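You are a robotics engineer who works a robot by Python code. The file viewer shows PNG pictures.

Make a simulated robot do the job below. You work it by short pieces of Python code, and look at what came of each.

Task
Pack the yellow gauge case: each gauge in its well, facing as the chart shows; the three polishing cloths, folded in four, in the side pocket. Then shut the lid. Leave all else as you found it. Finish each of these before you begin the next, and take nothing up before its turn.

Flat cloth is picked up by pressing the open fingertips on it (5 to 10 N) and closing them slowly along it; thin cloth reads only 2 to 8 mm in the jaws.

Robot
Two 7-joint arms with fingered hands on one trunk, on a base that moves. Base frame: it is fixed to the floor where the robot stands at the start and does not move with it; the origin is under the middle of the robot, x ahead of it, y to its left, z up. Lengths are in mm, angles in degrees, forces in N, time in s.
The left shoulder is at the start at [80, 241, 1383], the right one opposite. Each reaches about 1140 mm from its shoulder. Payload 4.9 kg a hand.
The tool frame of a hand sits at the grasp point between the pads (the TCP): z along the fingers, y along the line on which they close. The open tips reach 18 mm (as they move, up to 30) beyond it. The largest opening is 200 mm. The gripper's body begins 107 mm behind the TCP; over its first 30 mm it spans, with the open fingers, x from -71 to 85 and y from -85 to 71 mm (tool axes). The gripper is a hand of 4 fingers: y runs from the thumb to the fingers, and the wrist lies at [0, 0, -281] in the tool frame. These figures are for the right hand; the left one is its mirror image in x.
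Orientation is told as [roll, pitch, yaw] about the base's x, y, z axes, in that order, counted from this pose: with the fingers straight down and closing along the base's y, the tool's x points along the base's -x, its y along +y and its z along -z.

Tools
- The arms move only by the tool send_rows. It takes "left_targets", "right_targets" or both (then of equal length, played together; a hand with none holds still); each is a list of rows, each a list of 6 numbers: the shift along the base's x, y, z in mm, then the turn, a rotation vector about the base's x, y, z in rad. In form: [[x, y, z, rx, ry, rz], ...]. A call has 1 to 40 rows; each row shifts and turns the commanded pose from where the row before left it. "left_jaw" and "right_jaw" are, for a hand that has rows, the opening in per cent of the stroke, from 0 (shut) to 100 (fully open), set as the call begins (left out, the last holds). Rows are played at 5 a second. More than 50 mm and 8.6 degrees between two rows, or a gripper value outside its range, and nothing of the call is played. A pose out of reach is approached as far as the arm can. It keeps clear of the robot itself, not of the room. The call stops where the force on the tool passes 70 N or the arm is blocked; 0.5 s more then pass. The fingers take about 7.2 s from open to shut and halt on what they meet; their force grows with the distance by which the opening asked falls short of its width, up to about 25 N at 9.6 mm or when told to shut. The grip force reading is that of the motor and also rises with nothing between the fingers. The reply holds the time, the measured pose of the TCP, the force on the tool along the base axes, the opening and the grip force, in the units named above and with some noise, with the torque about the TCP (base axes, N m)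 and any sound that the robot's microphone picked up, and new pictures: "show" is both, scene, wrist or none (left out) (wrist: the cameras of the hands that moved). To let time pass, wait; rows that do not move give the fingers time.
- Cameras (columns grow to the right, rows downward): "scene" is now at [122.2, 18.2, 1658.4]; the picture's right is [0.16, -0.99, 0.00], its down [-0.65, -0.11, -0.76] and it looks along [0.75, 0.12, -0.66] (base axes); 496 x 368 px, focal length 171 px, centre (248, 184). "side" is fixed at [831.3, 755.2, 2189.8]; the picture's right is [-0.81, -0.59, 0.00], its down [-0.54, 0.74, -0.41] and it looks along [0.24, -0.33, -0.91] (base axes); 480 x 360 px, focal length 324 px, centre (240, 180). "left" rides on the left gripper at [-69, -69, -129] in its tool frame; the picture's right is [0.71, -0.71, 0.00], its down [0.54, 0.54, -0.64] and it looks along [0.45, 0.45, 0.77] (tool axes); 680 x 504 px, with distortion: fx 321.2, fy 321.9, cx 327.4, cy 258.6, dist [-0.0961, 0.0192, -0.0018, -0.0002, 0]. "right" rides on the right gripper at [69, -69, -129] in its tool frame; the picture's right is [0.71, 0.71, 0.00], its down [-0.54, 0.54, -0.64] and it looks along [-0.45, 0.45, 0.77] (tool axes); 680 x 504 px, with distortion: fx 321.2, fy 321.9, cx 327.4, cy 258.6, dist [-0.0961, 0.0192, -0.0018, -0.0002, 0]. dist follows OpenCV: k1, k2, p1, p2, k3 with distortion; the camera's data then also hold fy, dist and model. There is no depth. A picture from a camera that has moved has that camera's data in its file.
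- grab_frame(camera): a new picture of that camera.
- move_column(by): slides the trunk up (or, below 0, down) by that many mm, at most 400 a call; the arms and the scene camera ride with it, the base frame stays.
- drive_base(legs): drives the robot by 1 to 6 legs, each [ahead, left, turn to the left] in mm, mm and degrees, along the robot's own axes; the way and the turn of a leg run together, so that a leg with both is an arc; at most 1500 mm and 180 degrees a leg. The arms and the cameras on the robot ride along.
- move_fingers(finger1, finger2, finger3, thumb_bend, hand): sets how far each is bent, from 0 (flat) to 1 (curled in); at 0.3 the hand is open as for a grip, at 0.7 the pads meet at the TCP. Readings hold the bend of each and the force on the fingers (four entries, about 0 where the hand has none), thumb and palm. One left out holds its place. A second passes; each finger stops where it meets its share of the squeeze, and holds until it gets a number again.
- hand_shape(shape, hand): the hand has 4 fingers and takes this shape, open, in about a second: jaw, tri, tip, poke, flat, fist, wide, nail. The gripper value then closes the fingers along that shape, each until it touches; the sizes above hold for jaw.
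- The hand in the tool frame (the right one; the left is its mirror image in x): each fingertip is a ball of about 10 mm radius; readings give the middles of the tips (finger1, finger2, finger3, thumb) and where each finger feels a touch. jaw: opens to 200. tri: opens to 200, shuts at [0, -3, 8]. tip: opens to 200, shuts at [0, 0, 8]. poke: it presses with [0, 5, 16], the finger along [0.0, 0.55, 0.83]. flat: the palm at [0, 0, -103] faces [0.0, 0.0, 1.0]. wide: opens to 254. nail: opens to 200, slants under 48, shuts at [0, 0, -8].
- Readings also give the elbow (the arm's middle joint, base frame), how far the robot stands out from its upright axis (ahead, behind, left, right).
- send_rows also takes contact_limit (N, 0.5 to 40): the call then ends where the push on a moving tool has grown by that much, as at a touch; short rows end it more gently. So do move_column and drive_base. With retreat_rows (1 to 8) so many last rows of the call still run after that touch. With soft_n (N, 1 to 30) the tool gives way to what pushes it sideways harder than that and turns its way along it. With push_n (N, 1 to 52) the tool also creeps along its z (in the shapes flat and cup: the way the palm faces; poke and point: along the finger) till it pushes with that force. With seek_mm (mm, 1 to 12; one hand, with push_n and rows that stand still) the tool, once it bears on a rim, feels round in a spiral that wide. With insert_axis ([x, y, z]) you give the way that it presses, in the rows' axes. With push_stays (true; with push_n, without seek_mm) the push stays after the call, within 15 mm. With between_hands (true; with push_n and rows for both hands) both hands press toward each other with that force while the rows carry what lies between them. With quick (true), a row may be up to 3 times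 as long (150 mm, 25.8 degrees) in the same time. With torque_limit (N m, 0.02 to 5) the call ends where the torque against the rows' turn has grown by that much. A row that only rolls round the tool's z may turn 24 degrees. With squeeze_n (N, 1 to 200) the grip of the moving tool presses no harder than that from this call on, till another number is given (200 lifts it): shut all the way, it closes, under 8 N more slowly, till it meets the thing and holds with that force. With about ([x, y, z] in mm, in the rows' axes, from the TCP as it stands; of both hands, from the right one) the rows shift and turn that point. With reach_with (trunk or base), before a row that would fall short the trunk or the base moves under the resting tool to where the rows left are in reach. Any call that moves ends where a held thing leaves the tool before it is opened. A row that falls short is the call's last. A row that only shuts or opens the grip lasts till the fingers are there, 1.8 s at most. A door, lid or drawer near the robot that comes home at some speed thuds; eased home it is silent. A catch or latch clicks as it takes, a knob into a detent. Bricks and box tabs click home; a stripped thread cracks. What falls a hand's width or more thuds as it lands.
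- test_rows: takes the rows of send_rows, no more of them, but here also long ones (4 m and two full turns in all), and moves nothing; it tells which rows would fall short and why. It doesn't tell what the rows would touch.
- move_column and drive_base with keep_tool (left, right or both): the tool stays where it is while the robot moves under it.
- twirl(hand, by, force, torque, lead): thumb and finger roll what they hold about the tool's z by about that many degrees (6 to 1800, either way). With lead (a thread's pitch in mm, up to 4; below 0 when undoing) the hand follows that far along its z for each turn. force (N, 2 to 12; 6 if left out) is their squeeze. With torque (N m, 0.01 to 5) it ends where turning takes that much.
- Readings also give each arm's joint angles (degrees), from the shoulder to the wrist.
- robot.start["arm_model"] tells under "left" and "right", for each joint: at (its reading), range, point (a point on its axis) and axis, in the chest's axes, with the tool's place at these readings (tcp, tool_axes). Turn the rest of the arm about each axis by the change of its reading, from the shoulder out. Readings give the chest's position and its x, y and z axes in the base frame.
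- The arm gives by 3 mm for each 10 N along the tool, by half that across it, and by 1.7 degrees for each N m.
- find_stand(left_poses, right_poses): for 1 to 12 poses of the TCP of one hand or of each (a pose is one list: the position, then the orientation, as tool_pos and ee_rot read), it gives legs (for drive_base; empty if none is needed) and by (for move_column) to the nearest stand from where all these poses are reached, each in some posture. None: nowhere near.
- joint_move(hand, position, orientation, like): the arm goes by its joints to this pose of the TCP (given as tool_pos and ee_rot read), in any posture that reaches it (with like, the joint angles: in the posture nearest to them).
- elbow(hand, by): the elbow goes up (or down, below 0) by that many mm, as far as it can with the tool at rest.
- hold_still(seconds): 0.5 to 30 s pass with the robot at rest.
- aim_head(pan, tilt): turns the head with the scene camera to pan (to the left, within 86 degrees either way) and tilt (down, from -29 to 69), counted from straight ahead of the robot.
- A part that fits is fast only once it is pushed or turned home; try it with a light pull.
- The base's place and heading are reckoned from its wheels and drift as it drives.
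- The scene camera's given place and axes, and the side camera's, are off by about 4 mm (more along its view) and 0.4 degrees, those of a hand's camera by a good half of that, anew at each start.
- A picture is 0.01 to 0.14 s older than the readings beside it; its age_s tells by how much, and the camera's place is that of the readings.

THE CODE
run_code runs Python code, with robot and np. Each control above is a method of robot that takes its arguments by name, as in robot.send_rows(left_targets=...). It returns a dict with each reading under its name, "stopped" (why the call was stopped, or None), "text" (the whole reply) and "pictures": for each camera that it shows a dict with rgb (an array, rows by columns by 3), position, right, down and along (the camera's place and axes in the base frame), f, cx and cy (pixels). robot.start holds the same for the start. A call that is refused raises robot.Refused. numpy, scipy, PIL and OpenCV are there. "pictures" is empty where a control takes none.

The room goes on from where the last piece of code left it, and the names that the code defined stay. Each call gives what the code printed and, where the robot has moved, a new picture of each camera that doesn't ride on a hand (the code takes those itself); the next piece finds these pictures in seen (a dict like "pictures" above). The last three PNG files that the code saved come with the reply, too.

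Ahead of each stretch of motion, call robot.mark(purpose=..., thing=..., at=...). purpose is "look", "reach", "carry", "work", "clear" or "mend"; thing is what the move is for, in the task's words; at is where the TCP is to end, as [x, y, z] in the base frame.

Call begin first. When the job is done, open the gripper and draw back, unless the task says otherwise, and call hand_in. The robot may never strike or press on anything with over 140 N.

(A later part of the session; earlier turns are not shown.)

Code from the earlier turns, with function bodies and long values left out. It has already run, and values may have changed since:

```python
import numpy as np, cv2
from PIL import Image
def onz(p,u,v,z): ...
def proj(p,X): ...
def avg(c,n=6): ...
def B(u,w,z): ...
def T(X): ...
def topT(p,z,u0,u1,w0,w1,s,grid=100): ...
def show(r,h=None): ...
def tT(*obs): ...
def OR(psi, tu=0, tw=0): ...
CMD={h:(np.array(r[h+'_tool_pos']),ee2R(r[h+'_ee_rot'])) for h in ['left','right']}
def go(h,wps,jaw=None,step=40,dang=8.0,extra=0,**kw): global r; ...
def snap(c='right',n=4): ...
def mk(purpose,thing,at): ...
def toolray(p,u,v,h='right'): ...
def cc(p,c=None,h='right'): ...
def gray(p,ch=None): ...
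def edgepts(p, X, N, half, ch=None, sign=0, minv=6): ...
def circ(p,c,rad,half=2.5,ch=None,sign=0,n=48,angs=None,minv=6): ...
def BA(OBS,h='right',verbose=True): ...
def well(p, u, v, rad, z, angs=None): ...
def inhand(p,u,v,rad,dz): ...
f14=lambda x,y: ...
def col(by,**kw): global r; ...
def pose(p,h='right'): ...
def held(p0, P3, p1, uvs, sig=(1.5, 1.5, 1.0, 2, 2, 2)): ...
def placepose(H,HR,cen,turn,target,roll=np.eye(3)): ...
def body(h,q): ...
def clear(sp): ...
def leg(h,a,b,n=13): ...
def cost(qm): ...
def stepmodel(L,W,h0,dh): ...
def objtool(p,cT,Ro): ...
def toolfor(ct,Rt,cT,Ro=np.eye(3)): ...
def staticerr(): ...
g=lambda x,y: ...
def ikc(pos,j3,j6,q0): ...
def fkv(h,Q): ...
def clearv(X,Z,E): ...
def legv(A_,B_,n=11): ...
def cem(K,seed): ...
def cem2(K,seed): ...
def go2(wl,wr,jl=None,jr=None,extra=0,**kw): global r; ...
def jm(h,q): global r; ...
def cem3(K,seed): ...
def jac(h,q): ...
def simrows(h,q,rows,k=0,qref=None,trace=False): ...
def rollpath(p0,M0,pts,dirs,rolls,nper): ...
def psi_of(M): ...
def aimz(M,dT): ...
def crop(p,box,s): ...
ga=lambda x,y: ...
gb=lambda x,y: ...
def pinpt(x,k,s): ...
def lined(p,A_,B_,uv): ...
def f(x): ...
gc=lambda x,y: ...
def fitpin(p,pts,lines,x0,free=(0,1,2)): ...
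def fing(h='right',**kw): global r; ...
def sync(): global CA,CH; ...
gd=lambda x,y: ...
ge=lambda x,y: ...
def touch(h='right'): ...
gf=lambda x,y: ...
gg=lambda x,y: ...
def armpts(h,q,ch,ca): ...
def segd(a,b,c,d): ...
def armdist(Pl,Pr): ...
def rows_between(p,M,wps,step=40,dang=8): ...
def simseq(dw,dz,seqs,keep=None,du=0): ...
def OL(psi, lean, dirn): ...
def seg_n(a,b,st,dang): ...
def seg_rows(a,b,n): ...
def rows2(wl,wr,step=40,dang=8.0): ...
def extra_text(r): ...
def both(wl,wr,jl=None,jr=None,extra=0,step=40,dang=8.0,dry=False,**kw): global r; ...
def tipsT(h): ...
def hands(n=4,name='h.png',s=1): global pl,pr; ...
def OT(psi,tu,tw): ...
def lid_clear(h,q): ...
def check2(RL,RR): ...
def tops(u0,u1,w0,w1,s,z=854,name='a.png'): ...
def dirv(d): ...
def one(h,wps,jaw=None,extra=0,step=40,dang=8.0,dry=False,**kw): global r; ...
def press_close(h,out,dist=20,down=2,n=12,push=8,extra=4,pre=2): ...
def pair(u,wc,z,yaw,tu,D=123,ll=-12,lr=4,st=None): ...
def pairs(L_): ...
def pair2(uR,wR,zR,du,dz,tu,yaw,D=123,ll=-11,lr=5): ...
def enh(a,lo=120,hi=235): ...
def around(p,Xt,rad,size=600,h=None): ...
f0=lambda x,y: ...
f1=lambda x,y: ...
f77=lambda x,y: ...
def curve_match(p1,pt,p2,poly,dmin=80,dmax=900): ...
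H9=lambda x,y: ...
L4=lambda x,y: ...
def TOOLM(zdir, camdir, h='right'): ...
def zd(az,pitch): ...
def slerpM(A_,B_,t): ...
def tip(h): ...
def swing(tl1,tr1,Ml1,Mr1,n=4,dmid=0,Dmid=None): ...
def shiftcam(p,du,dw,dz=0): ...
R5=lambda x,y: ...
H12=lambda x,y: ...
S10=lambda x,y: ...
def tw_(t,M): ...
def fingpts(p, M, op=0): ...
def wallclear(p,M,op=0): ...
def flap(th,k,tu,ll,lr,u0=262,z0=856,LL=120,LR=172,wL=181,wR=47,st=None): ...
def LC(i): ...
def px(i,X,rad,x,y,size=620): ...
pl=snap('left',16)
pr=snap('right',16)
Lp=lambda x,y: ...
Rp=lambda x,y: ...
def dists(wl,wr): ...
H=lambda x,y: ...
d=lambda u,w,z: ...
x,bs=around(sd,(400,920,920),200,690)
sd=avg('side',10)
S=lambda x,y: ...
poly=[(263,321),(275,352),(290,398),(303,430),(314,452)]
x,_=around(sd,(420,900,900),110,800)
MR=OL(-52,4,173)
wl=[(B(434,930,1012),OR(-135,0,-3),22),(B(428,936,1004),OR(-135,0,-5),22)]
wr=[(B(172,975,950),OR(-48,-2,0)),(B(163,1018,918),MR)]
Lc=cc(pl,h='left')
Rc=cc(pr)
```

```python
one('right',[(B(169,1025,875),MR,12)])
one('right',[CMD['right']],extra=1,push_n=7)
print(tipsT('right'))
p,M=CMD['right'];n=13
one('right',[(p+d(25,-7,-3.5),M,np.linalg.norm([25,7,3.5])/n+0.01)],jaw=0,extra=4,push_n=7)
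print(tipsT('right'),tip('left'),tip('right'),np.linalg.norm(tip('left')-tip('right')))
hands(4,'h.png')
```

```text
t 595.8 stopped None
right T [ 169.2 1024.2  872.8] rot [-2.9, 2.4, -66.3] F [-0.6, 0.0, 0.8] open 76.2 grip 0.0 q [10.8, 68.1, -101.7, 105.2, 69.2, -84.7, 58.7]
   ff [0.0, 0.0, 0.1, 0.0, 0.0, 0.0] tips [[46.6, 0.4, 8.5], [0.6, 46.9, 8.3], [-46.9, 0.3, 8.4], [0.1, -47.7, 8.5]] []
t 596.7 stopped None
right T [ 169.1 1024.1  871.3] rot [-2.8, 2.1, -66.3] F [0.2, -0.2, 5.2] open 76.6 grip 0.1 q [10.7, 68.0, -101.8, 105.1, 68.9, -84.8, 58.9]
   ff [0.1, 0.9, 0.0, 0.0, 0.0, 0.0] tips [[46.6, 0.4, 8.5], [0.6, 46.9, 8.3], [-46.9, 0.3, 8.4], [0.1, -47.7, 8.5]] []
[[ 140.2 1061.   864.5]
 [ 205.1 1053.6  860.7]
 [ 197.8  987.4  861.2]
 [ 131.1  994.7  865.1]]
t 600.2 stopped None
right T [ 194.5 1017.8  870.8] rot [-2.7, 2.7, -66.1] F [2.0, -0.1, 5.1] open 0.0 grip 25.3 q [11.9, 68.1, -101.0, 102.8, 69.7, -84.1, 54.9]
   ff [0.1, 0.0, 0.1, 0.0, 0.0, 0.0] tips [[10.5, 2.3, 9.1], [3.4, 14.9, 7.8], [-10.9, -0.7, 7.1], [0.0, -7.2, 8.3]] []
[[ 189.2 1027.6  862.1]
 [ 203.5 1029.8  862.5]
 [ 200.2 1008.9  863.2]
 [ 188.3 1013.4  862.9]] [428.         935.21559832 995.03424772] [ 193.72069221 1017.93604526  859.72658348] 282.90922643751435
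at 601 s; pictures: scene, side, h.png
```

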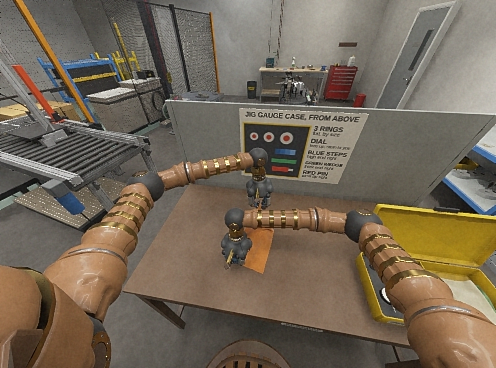

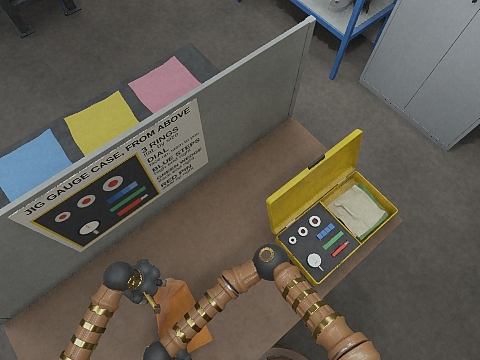

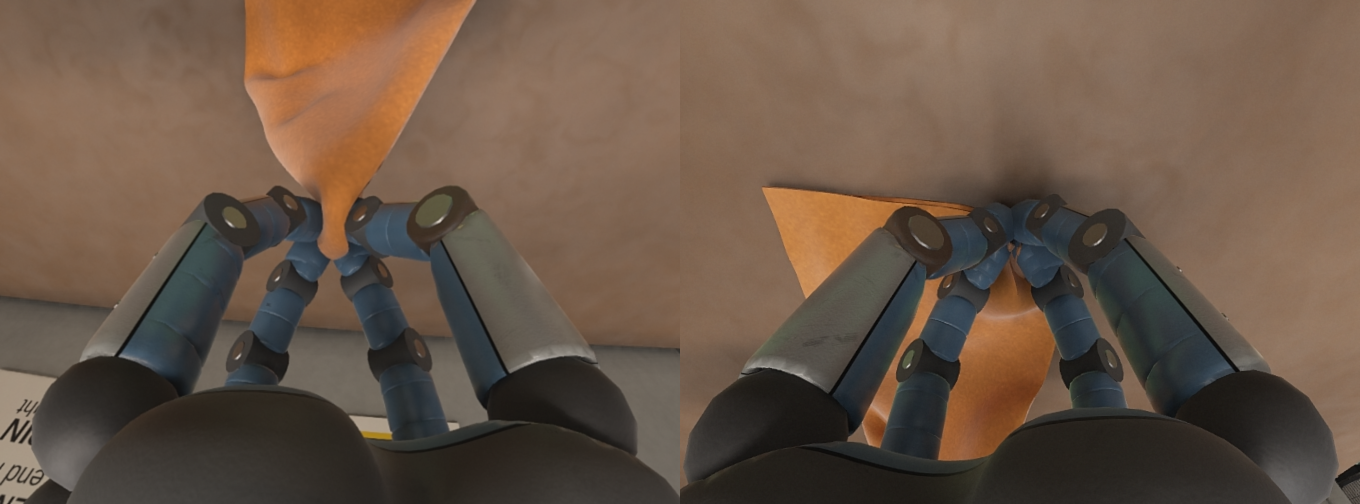

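```python
mk('mend','orange polishing cloth',B(160,925,1035))
wl=[tw_((436,934,1000),OR(-135,0,-4))+(8,),tw_((465,929,1015),OR(-135,0,-2))+(20,),tw_((483,925,1028),OR(-135,0,0))+(20,)]
wr=[tw_((190,1012,885),OR(-51,-3,0)),tw_((172,965,965),OR(-48,-1,0)),tw_((160,925,1028),OR(-45,0,0))]
print(dists(wl,wr),[round(np.linalg.norm(x[0]-y[0])) for x,y in zip(wl,wr)])
both(wl,wr,extra=3)
hands(4,'h.png');Lc=cc(pl,h='left');Rc=cc(pr)
sd=avg('side',6)
x,bs=around(sd,(400,925,950),170,750)
Image.fromarray(np.hstack([x,crop(pl,(200,20,450,270),3)])).save('a.png')
```

```text
[199, 198, 197, 196, 198, 202, 207, 214, 221, 228, 236, 244, 253] [282, 299, 323]
t 603.8 stopped None
left T [ 483.4  925.3 1036.4] rot [0.2, -0.1, -149.4] F [0.5, 0.5, 0.0] open 5.0 grip 24.9 q [20.9, 81.6, -86.8, 77.9, 80.9, -90.9, 12.0]
right T [ 160.1  923.7 1037. ] rot [0.0, -0.2, -59.1] F [1.6, -0.4, -1.4] open 0.0 grip 24.8 q [23.3, 79.1, -92.4, 126.5, 79.4, -94.8, 57.2]
   left ff [0.0, 0.1, 0.0, 0.0, 0.1, 0.0] tips [[-11.8, 2.5, 7.7], [-0.3, 9.1, 8.1], [7.9, -2.0, 10.2], [-0.5, -11.8, 8.3]]
   right ff [0.0, 0.0, 0.0, 0.0, 0.0, 0.0] tips [[10.5, 2.3, 9.1], [3.4, 14.9, 7.8], [-12.4, -1.1, 7.2], [0.0, -7.2, 8.3]]
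at 605 s; pictures: scene, side, h.png, a.png
```

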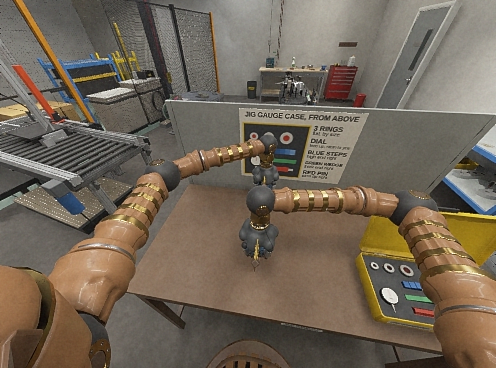

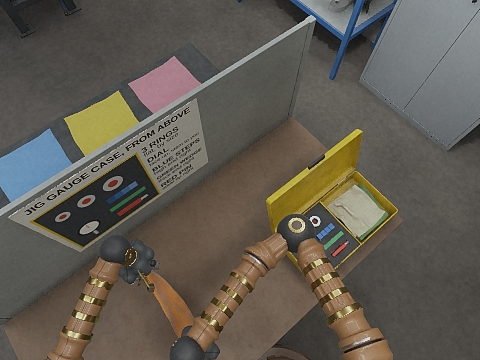

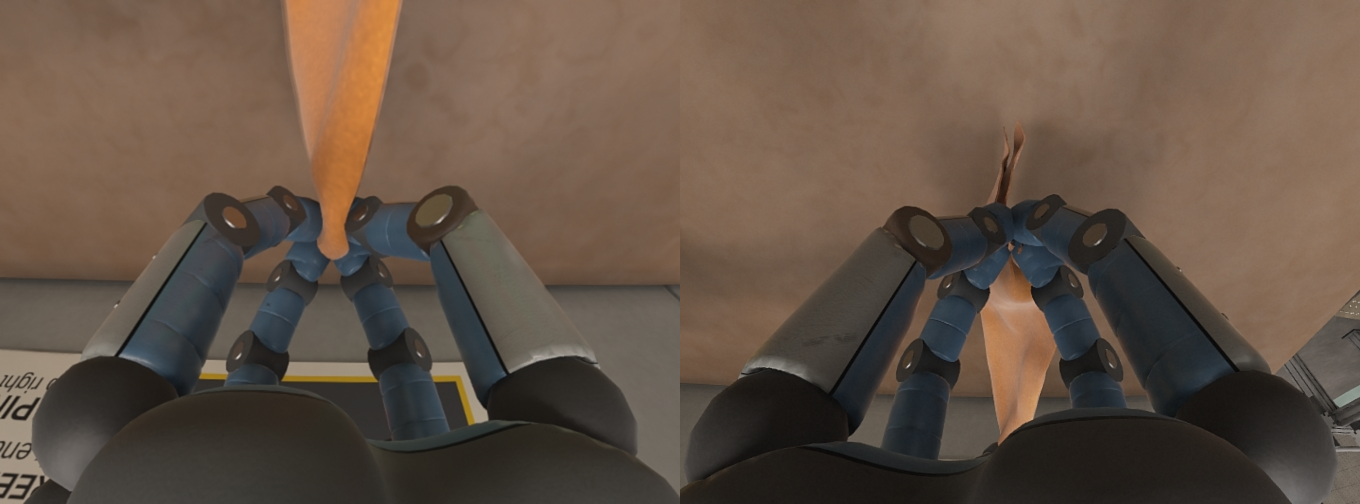

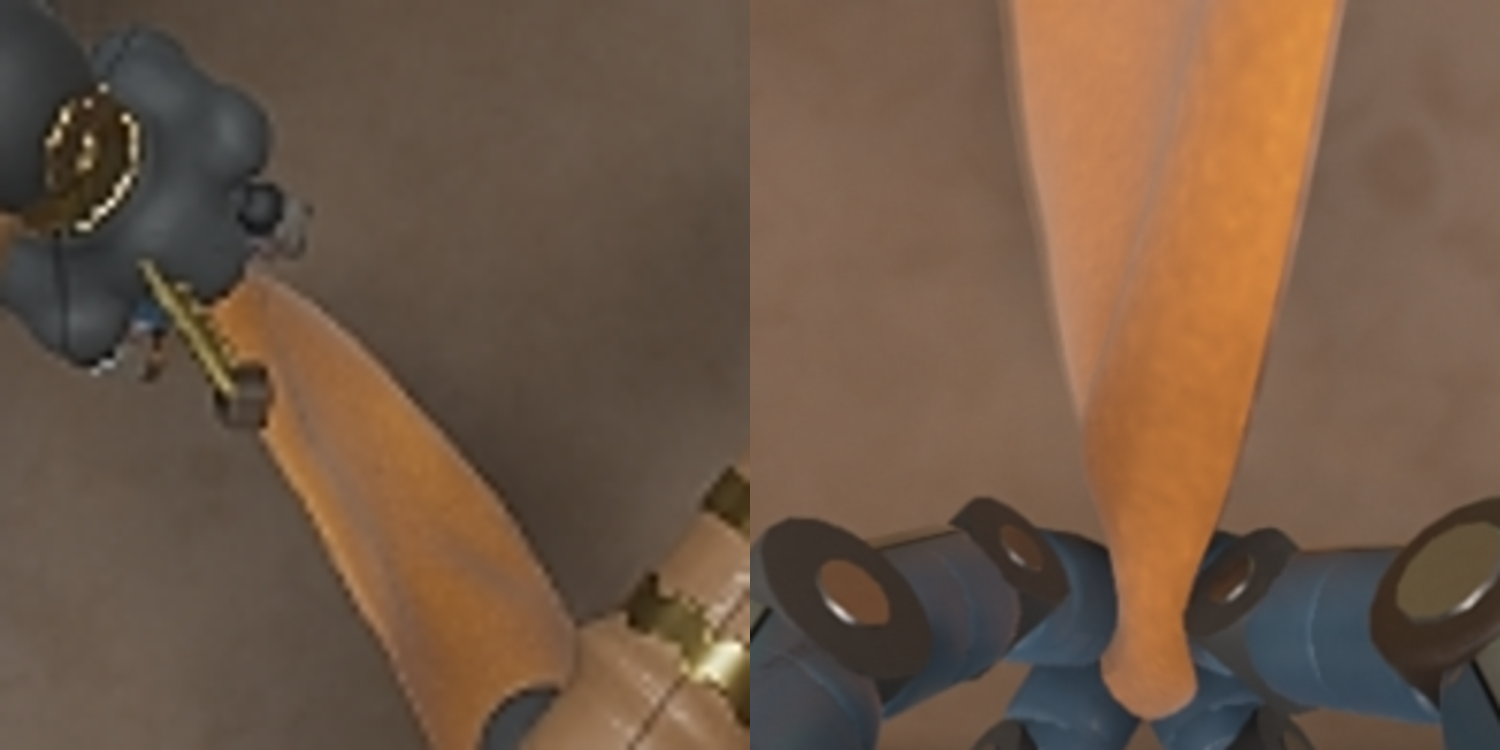

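```python
mk('mend','orange polishing cloth',B(160,900,1015))
wl=[tw_((484,900,1012),OR(-135,0,-27))+(8,)];wr=[tw_((159,900,1012),OR(-45,0,-12))]
print(dists(wl,wr))
both(wl,wr,extra=2)
hands(4,'h.png');hands(4,'h.png');Lc=cc(pl,h='left');Rc=cc(pr)
sd=avg('side',6)
x,bs=around(sd,(400,900,950),170,750)
Image.fromarray(np.hstack([x,crop(pl,(130,20,380,270),3)])).save('a.png')
```

```text
[260, 266, 272, 277]
t 606.8 stopped None
left T [ 484.7  905.2 1019.9] rot [20.0, -18.6, -152.7] F [0.2, 0.8, -0.6] open 5.0 grip 24.8 q [30.7, 70.3, -79.1, 81.7, 86.6, -76.9, 2.1]
right T [ 158.4  901.3 1021.1] rot [-8.7, -8.6, -58.4] F [0.6, 1.8, 0.5] open 0.0 grip 24.8 q [17.9, 83.8, -97.5, 122.7, 83.5, -99.0, 59.9]
   left ff [0.0, 0.0, 0.0, 0.0, 0.1, 0.1] tips [[-11.8, 2.5, 7.7], [-0.3, 9.1, 8.1], [7.9, -2.0, 10.2], [-0.5, -11.8, 8.3]]
   right ff [0.1, 0.0, 0.0, 0.0, 0.1, 0.1] tips [[10.5, 2.3, 9.1], [3.4, 14.9, 7.8], [-12.4, -1.1, 7.2], [0.0, -7.2, 8.3]]
at 608 s; pictures: scene, side, h.png, a.png
```

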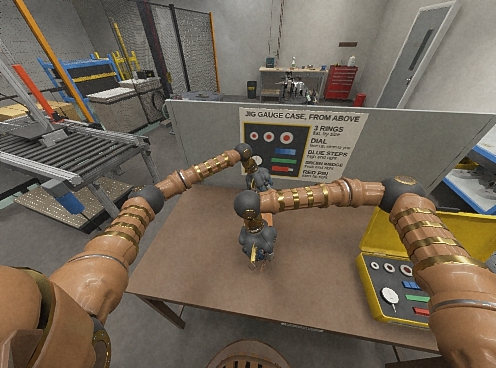

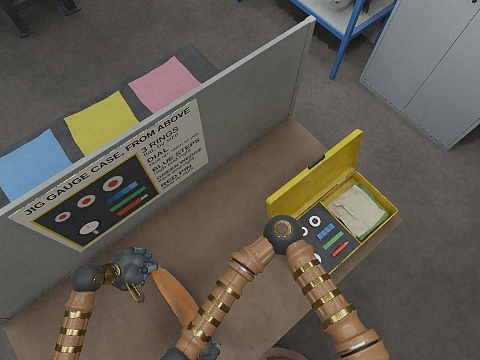

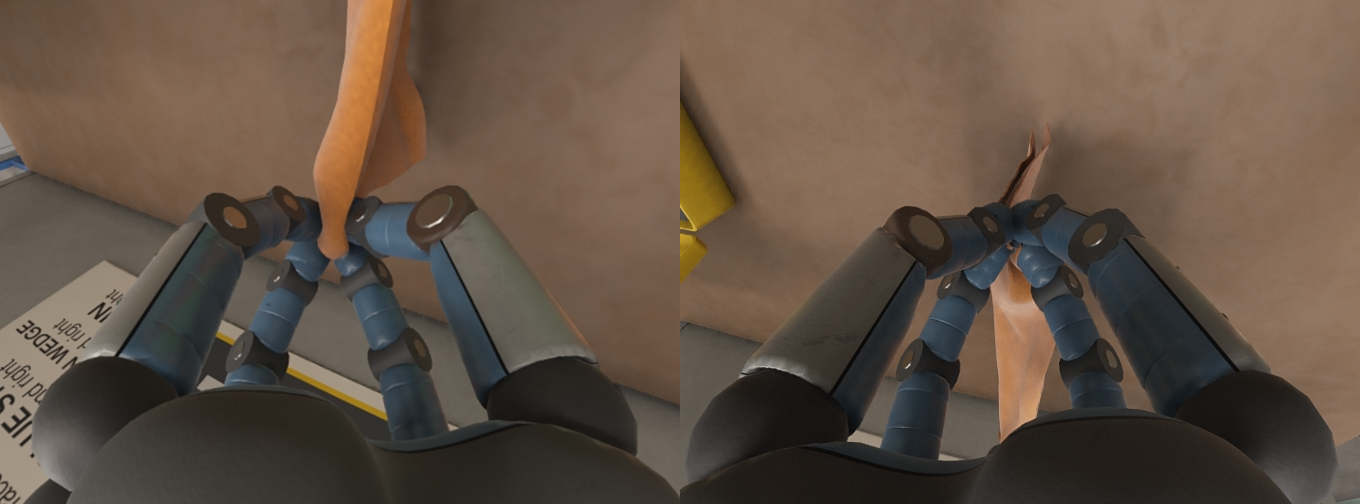

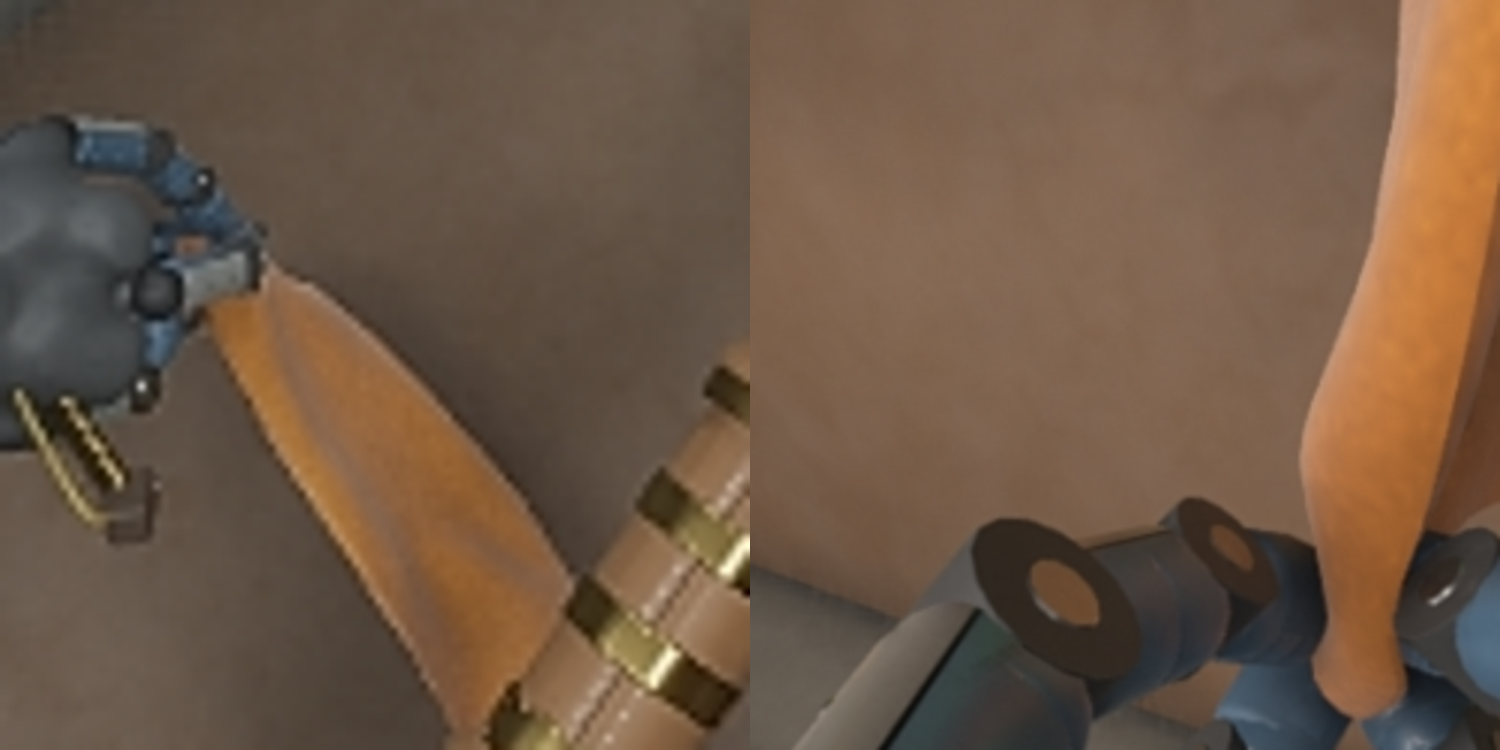

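```python
pl=snap('left',12);Lc=cc(pl,h='left')
Image.fromarray(enh(crop(pl,(320,10,470,230),5),40,220)).save('a.png')
print(T(Lc['position']))
for uv in [(425,157),(424,105),(407,70),(412,0),(360,197)]:
    print(uv,[T(onz(Lc,*uv,z)).round() for z in (865,880,900,930)])
print([T(onz(Rc,*uv,z)).round() for uv in [(351,129),(368,123)] for z in (865,880)])
```

```text
[ 387.06578595  963.42718321 1134.3       ]
(425, 157) [array([494., 919., 865.]), array([488., 922., 880.]), array([480., 925., 900.]), array([469., 930., 930.])]
(424, 105) [array([453., 911., 865.]), array([450., 914., 880.]), array([445., 918., 900.]), array([437., 924., 930.])]
(407, 70) [array([430., 894., 865.]), array([427., 898., 880.]), array([424., 903., 900.]), array([420., 911., 930.])]
(412, 0) [array([386., 892., 865.]), array([386., 896., 880.]), array([386., 901., 900.]), array([386., 909., 930.])]
(360, 197) [array([548., 863., 865.]), array([539., 869., 880.]), array([527., 876., 900.]), array([509., 887., 930.])]
[array([151., 889., 865.]), array([147., 891., 880.]), array([145., 903., 865.]), array([141., 905., 880.])]
at 608 s; pictures: a.png
```

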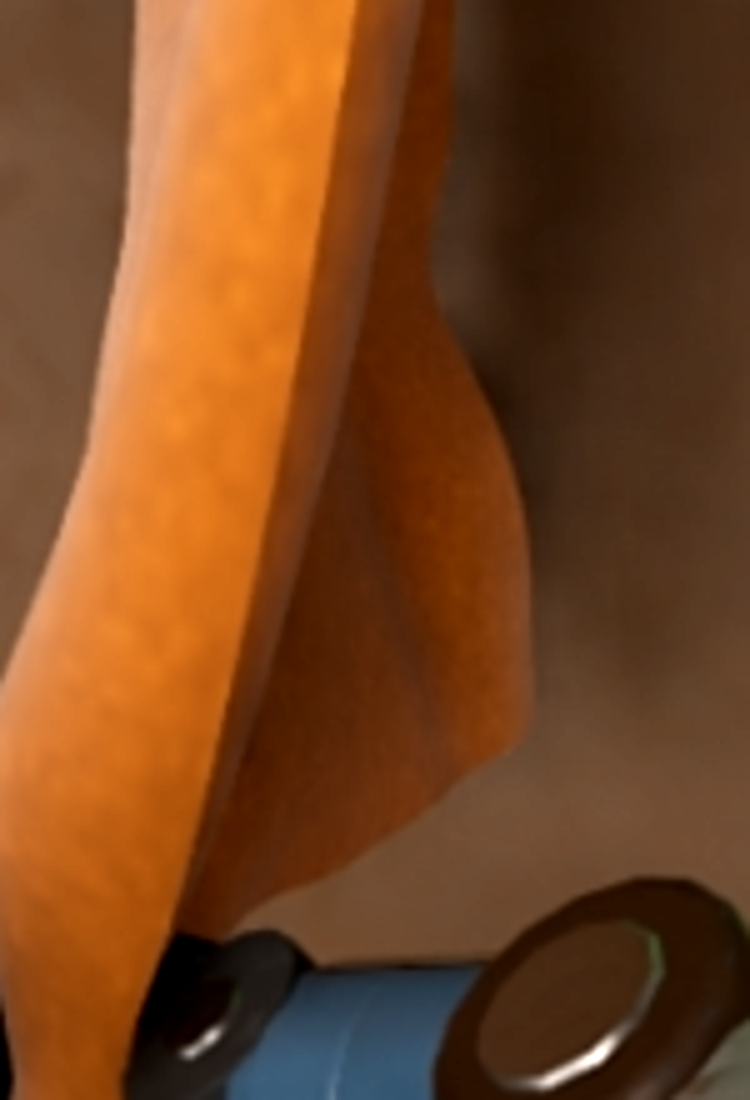

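```python
sd=avg('side',20);SD=shiftcam(sd,-7,-24)
x,bs=around(sd,(460,900,920),80,900);x=x.copy()
y=x.copy()
def dot(im,p,X,bs,c=(0,255,255)):
    q=proj(p,B(*X));cv2.drawMarker(im,(int((q[0]-bs[0]+0.5)*bs[2]),int((q[1]-bs[1]+0.5)*bs[2])),c,cv2.MARKER_CROSS,12,2)
for X in [(488,922,880),(450,914,880),(427,898,880),(386,896,880)]:dot(y,SD,X,bs)
for X in [(495,890,880),(495,890,930),(440,890,880)]:dot(y,SD,X,bs,(255,0,0))
for t in tipsT('left'):dot(y,SD,t,bs,(0,255,0))
Image.fromarray(enh(np.hstack([x,y]),30,200)).save('a.png')
```

```text
at 608 s; pictures: a.png
```

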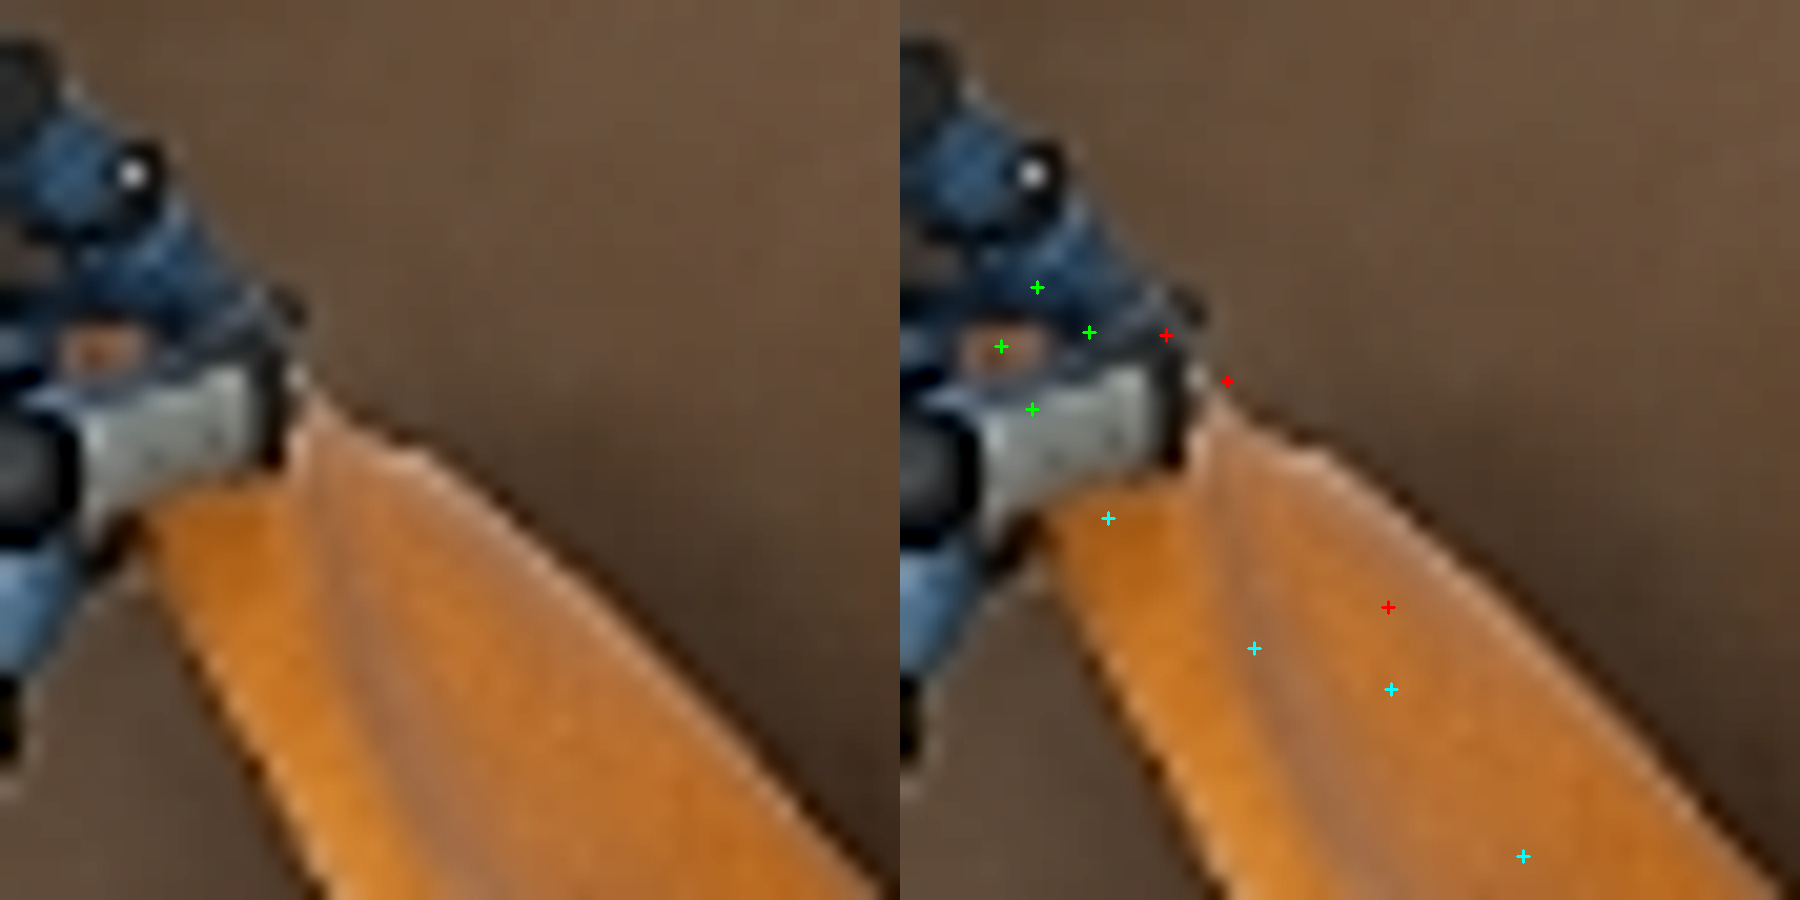

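```python
wl=[tw_((484,935,1012),OR(-135,0,26))+(12,)];wr=[tw_((159,935,1012),OR(-45,0,14))]
print(dists(wl,wr));both(wl,wr,dry=True)
both(wl,wr,extra=2)
hands(4,'h.png');hands(4,'h.png');Lc=cc(pl,h='left');Rc=cc(pr)
pl=snap('left',10);Lc=cc(pl,h='left')
Image.fromarray(enh(crop(pl,(180,10,380,230),5),40,220)).save('a.png')
```

```text
[273, 268, 262, 256, 248, 240, 230]
rows 7 min d 230 end L [   6.   86.  -98.   65.   76. -103.   14.] R [ 33.  75. -95. 131.  73. -82.  53.] J4 range 65.0 81.0 124.0 131.0
lid L [389, 385, 380, 368, 353, 339, 315]
lid R [164, 159, 155, 153, 153, 154, 157]
['every row is in reach']
t 610.3 stopped None
left T [ 484.1  931.3 1018.9] rot [-18.9, 18.2, -152.4] F [-1.1, 0.4, -0.4] open 5.0 grip 24.5 q [6.4, 85.9, -98.5, 65.3, 76.3, -102.9, 14.4]
right T [ 158.   931.8 1021.2] rot [9.8, 9.5, -58.1] F [-0.6, -3.0, -1.2] open 0.0 grip 24.6 q [32.4, 74.8, -94.7, 131.0, 73.3, -83.0, 52.5]
   left ff [0.0, 0.1, 0.1, 0.0, 0.0, 0.0] tips [[-11.8, 2.5, 7.7], [-0.3, 9.1, 8.1], [7.9, -2.0, 10.2], [-0.5, -11.8, 8.3]]
   right ff [0.0, 0.0, 0.1, 0.1, 0.1, 0.0] tips [[9.8, 3.5, 10.0], [3.4, 14.9, 7.8], [-12.4, -0.3, 6.7], [0.0, -7.2, 8.3]]
at 611 s; pictures: scene, side, h.png, a.png
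```

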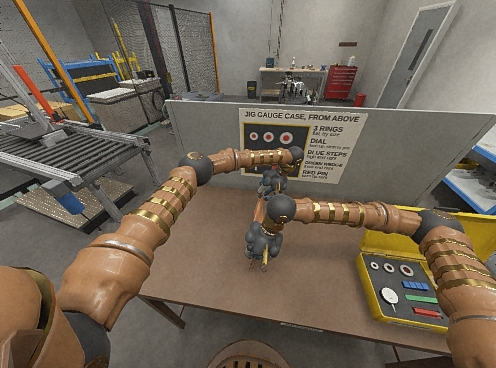

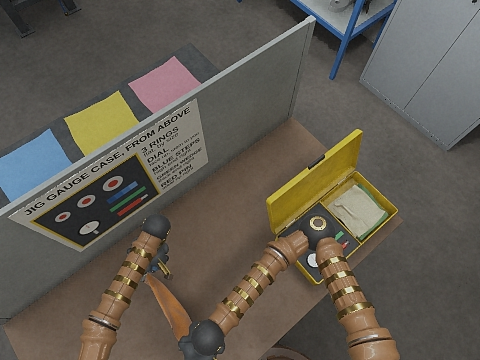

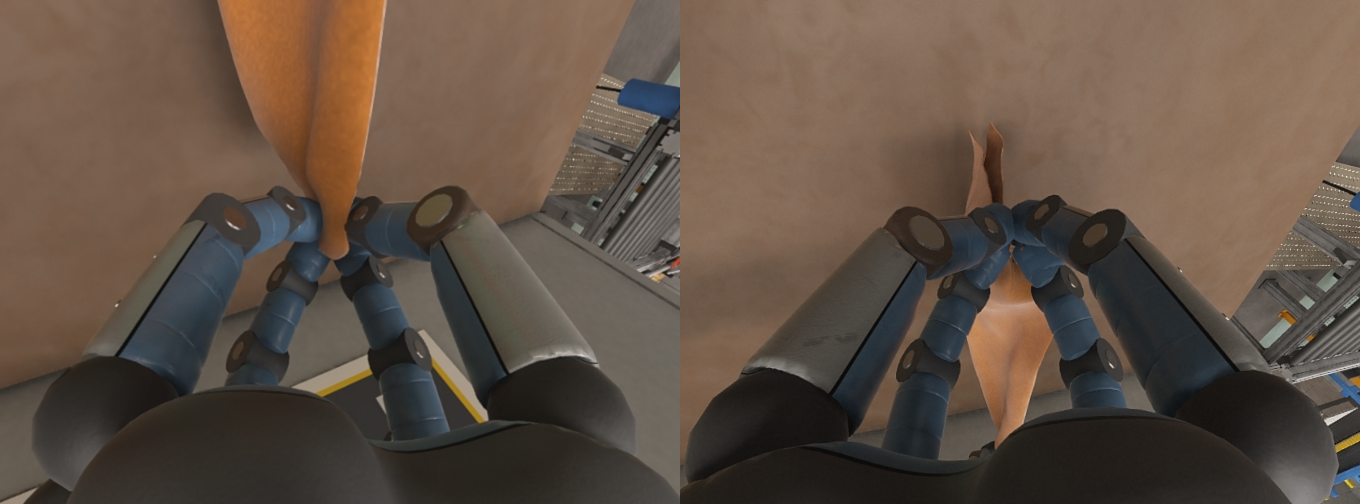

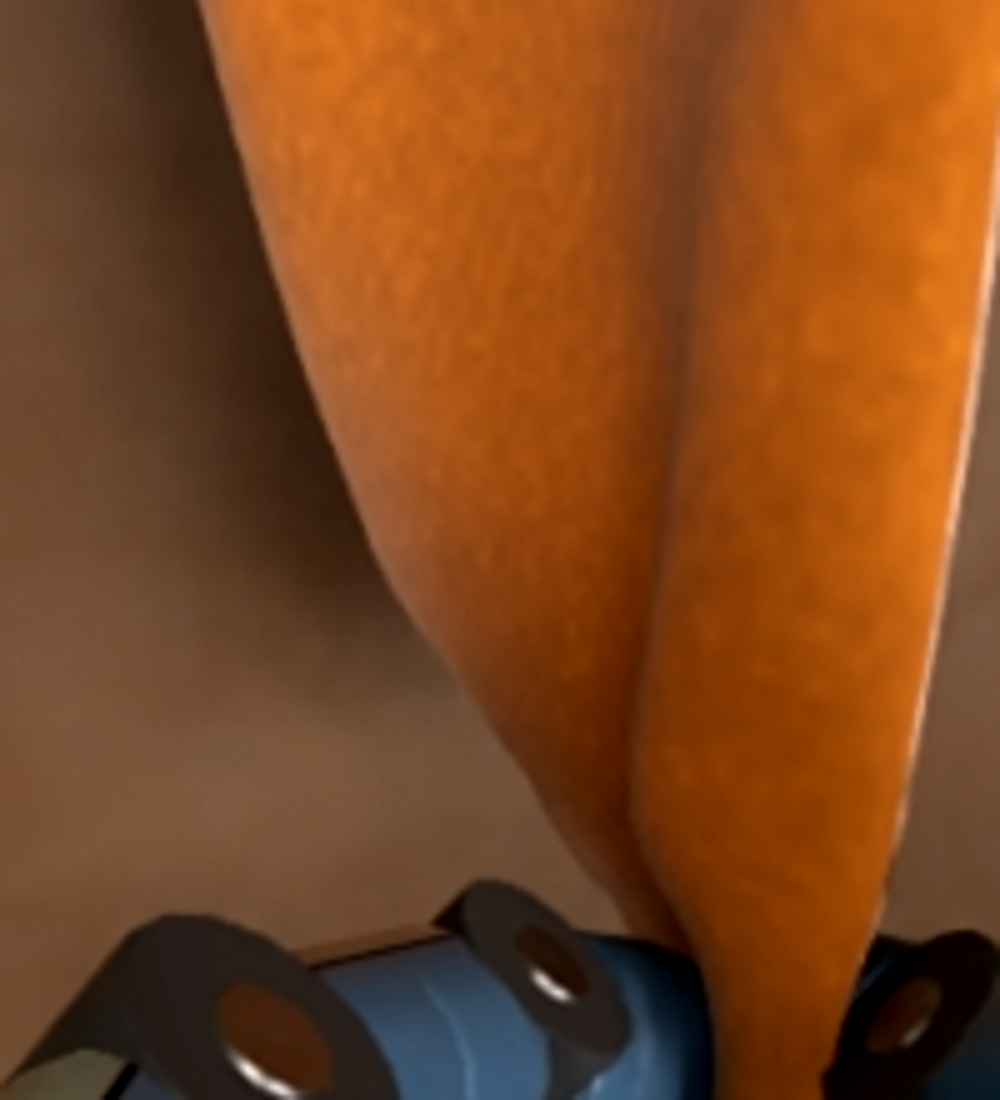

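```python
PP=[(924,988,24,14,12),(893,962,24,15,11),(863,938,25,17,12),(835,916,26,19,13),(808,896,27,20,12),(790,884,27,21,10)]
wl=[tw_((484,w,z-2),OR(-135,0,ll))+(st,) for w,z,ll,lr,st in PP]
wr=[tw_((159,w,z),OR(-45,0,lr)) for w,z,ll,lr,st in PP]
both(wl,wr,dry=True)
mk('mend','orange polishing cloth',wr[-1][0])
both(wl,wr,extra=1)
hands(4,'h.png');Lc=cc(pl,h='left');Rc=cc(pr)
sc=avg('scene',4);sd=avg('side',6)
Image.fromarray(np.hstack([topT(Lc,856,100,540,700,1000,1.9,50),topT(shiftcam(sd,-7,-24),856,100,540,700,1000,1.9,50),topT(shiftcam(sc,7,0),856,100,540,700,1000,1.9,50)])).save('a.png')
```

```text
rows 20 min d 183 end L [ -13.   77. -100.   42.   73.  -95.   14.] R [  62.   70. -116.  131.   64.  -65.   28.] J4 range 16.0 65.0 131.0 133.0
lid L [311, 309, 306, 297, 288, 279, 270, 261, 251, 242, 232, 221, 210, 198, 188, 178, 168, 162, 157, 161]
lid R [156, 157, 159, 163, 168, 174, 180, 187, 194, 202, 209, 213, 215, 217, 218, 218, 218, 218, 217, 216]
['left hand would fall short: row 18, 19, 20 (row 18: the arm is stretched; short by 3.0 mm and 0.0 degrees; the last pose is in reach with the trunk moved by -150.0 mm; with reach_with the robot looks for a place from which the rows are in reach)']
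t 615.3 stopped None
left T [487.1 797.9 897.1] rot [-19.8, 18.9, -152.9] F [-0.5, 0.8, -1.1] open 5.0 grip 24.7 q [-28.8, 74.8, -94.1, 9.0, 70.5, -91.4, -3.9]
right T [158.2 798.1 900.2] rot [14.6, 13.9, -57.1] F [1.0, -0.9, -0.5] open 0.0 grip 25.4 q [59.5, 69.9, -114.1, 131.4, 63.8, -67.1, 30.2]
   left ff [0.0, 0.1, 0.0, 0.1, 0.0, 0.0] tips [[-11.8, 2.5, 7.7], [-0.3, 9.1, 8.1], [7.9, -2.0, 10.2], [-0.5, -11.8, 8.3]]
   right ff [0.0, 0.0, 0.0, 0.0, 0.0, 0.0] tips [[9.8, 3.5, 10.0], [2.9, 14.1, 9.0], [-12.4, -0.3, 6.7], [0.0, -7.2, 8.3]]
   ['left hand out of reach, approached as far as the arm can: row 18 (row 18: the arm is stretched; short by 3.0 mm and 0.0 degrees)']
at 615 s; pictures: scene, side, h.png, a.png
```

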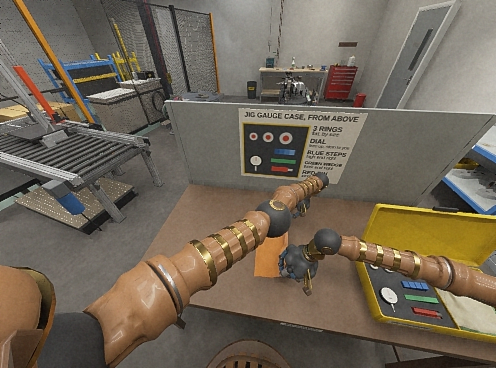

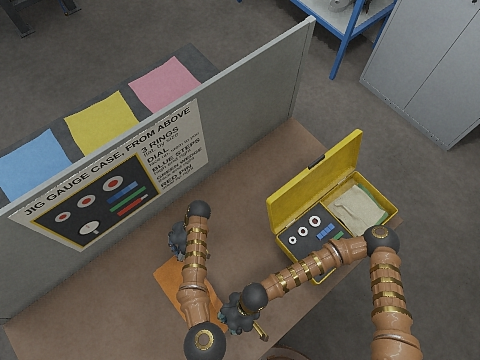

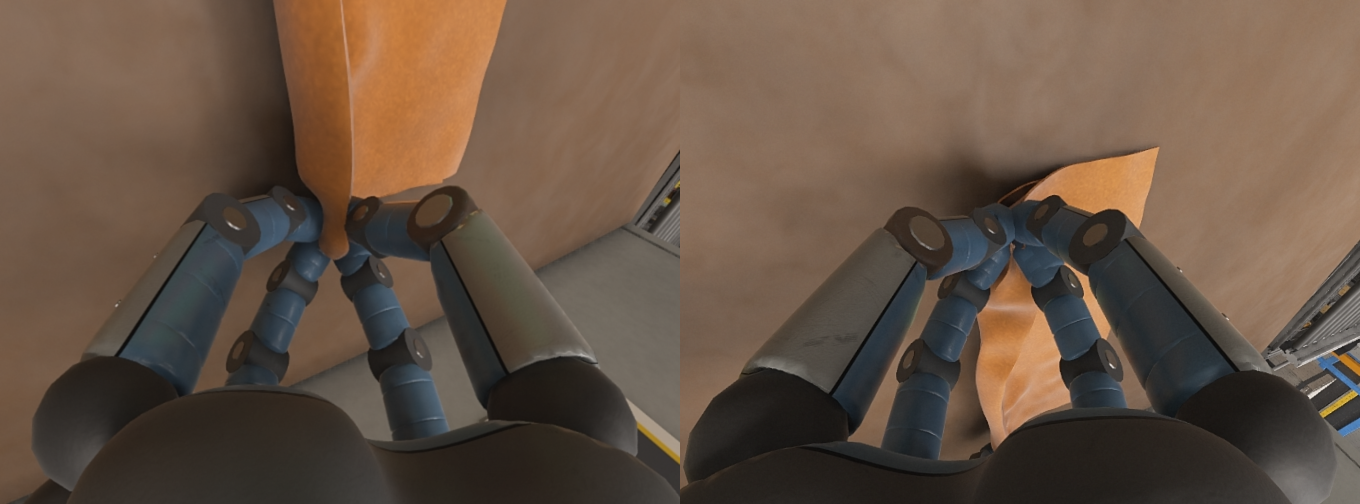

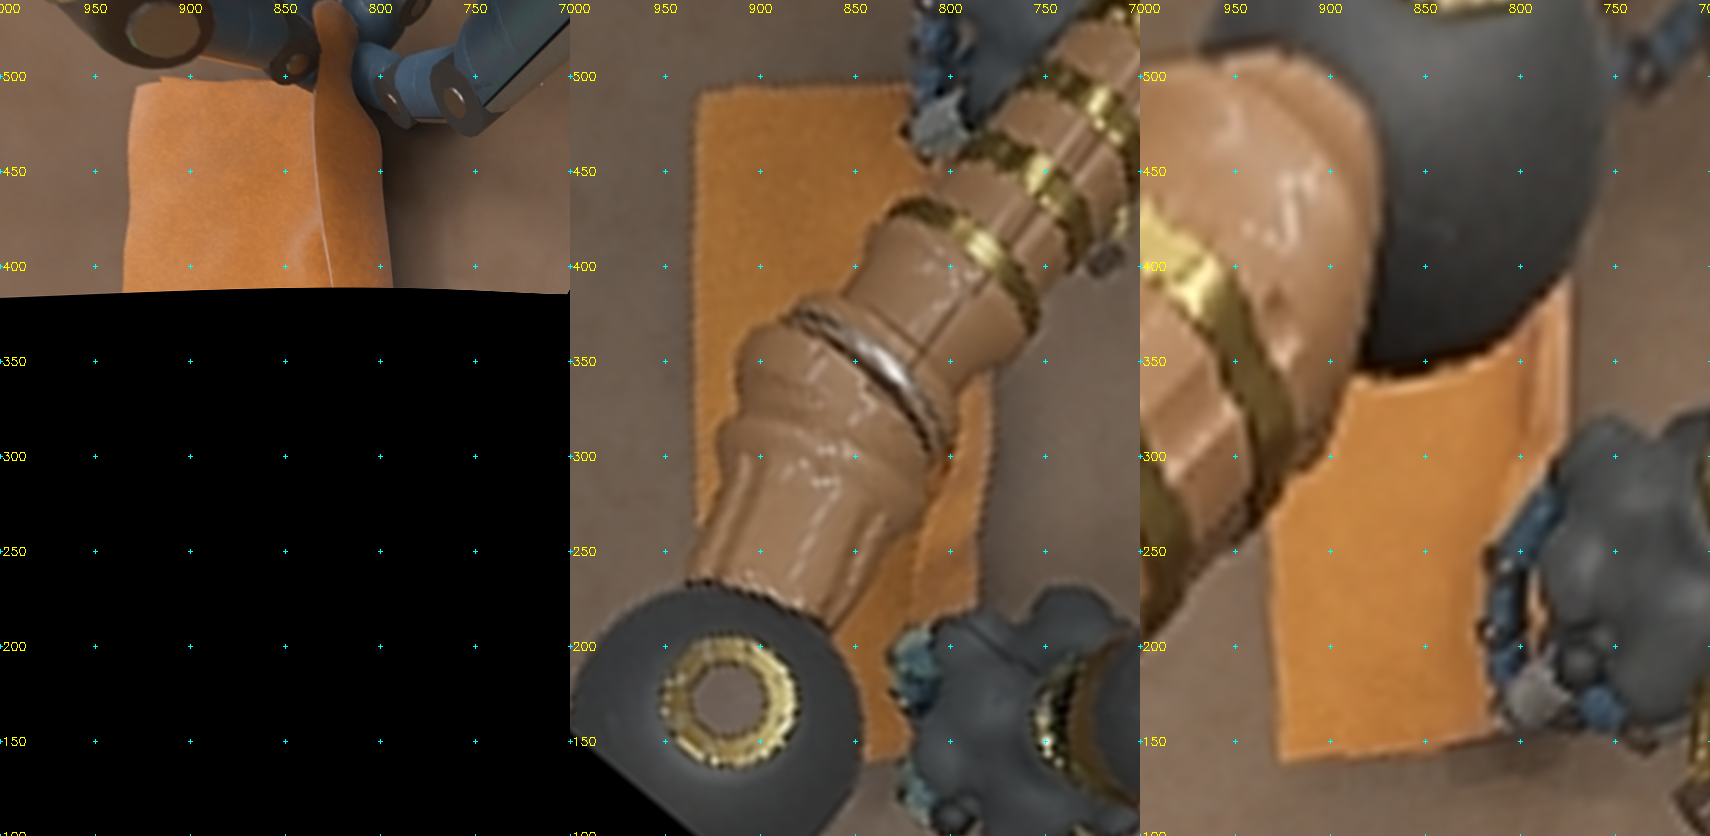

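```python
sync();print(tip('left'),tip('right'))
mk('clear','orange polishing cloth',B(250,740,960))
wl=[tw_((484,795,882),OR(-135,12,21))+(5,)]
wr=[tw_((159,795,883),OR(-45,0,21))]
both(wl,wr,dry=True);both(wl,wr)
wl=[tw_((487,790,882),OR(-135,12,20))+(1.3,),tw_((492,756,886),OR(-135,12,16))+(5,),tw_((492,740,915),OR(-135,10,8))+(12,),tw_((470,800,965),OR(-135,4,0))+(22,)]
wr=[tw_((156,790,883),OR(-45,0,20)),tw_((150,756,887),OR(-45,0,16)),tw_((150,738,915),OR(-45,0,9)),tw_((190,735,965),OR(-45,0,4))]
print(dists(wl,wr),[wallclear(*x[:2],op=o)['zmin'] for x,o in zip(wl,(12,30,40,45))],[wallclear(*x[:2],op=o)['zmin'] for x,o in zip(wr,(12,30,40,45))])
both(wl,wr,dry=True)
```

```text
[487.1074617  801.99841233 889.08861832] [158.18780083 801.19981506 891.74565883]
rows 3 min d 78 end L [-50.  72. -91. -32.  75. -72. -20.] R [  61.   69. -115.  131.   64.  -66.   29.] J4 range -32.0 -14.0 131.0 131.0
lid L [161, 162, 165]
lid R [214, 213, 212]
['every row is in reach']
t 617.5 stopped None
left T [479.1 795.2 891.9] rot [-6.9, 23.0, -150.9] F [-0.6, 0.9, -0.7] open 5.0 grip 25.1 q [-7.1, 77.3, -101.9, 55.4, 66.5, -87.6, 23.1]
right T [159.3 793.3 892.1] rot [15.3, 14.9, -57.4] F [-0.5, -1.6, -0.5] open 0.0 grip 25.0 q [61.2, 69.4, -115.1, 130.7, 63.9, -65.5, 28.4]
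   left ff [0.0, 0.1, 0.1, 0.0, 0.0, 0.1] tips [[-11.8, 2.5, 7.7], [-0.3, 9.1, 8.1], [7.9, -2.0, 10.2], [-0.5, -11.8, 8.3]]
   right ff [0.1, 0.0, 0.0, 0.0, 0.1, 0.0] tips [[9.8, 3.5, 10.0], [2.9, 14.1, 9.0], [-12.4, -0.3, 6.7], [0.0, -7.2, 8.3]]
[231, 232, 233, 234, 234, 235, 236, 237, 238, 238, 239, 240, 244, 248, 252, 257, 260, 263, 266] [864, 863, 895, 953] [869, 870, 900, 953]
rows 19 min d 231 end L [  9.  79. -91.  73.  76. -84.  20.] R [  53.   81. -105.  132.   74.  -81.   35.] J4 range 51.0 73.0 131.0 135.0
lid L [169, 169, 169, 169, 169, 167, 165, 163, 161, 159, 157, 155, 165, 175, 186, 207, 223, 240, 258]
lid R [213, 213, 214, 214, 214, 215, 215, 216, 216, 217, 217, 217, 219, 220, 220, 218, 215, 213, 212]
['every row is in reach']
at 618 s; pictures: scene, side
```

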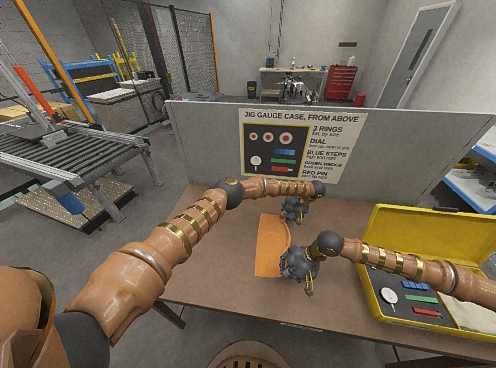

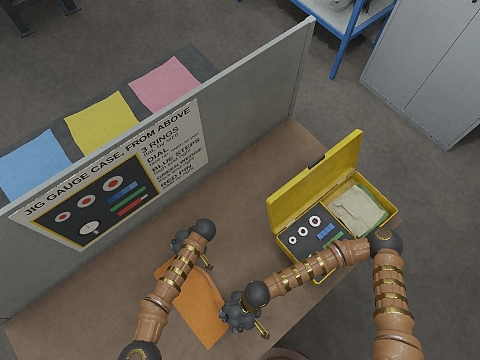

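```python
both(wl,wr,jl=55,jr=55,extra=1)
hands(5,'h.png');Lc=cc(pl,h='left');Rc=cc(pr)
sc=avg('scene',6);sd=avg('side',8)
Image.fromarray(np.hstack([topT(Lc,856,100,540,700,1000,1.9,50),topT(Rc,856,100,540,700,1000,1.9,50),topT(shiftcam(sd,-7,-24),856,100,540,700,1000,1.9,50)])).save('a.png')
```

```text
t 622.0 stopped None
left T [466.6 802.4 976.1] rot [3.0, 2.6, -149.3] F [0.8, 0.8, -0.5] open 109.6 grip 0.0 q [9.2, 79.7, -91.8, 72.9, 76.9, -83.2, 20.1]
right T [190.  734.3 974.1] rot [3.2, 3.1, -59.6] F [-0.8, -0.1, -1.5] open 109.9 grip 0.2 q [53.8, 81.3, -104.9, 132.5, 73.9, -80.8, 35.3]
   left ff [0.1, 0.1, 0.1, 0.0, 0.1, 0.0] tips [[-64.9, 0.2, 7.7], [-0.7, 63.1, 7.2], [64.6, -0.2, 7.7], [1.0, -64.4, 6.9]]
   right ff [0.1, 0.0, 0.1, 0.0, 0.0, 0.0] tips [[64.2, -0.1, 7.4], [0.2, 64.4, 8.1], [-64.7, 0.5, 6.9], [0.1, -65.0, 8.1]]
at 622 s; pictures: scene, side, h.png, a.png
```

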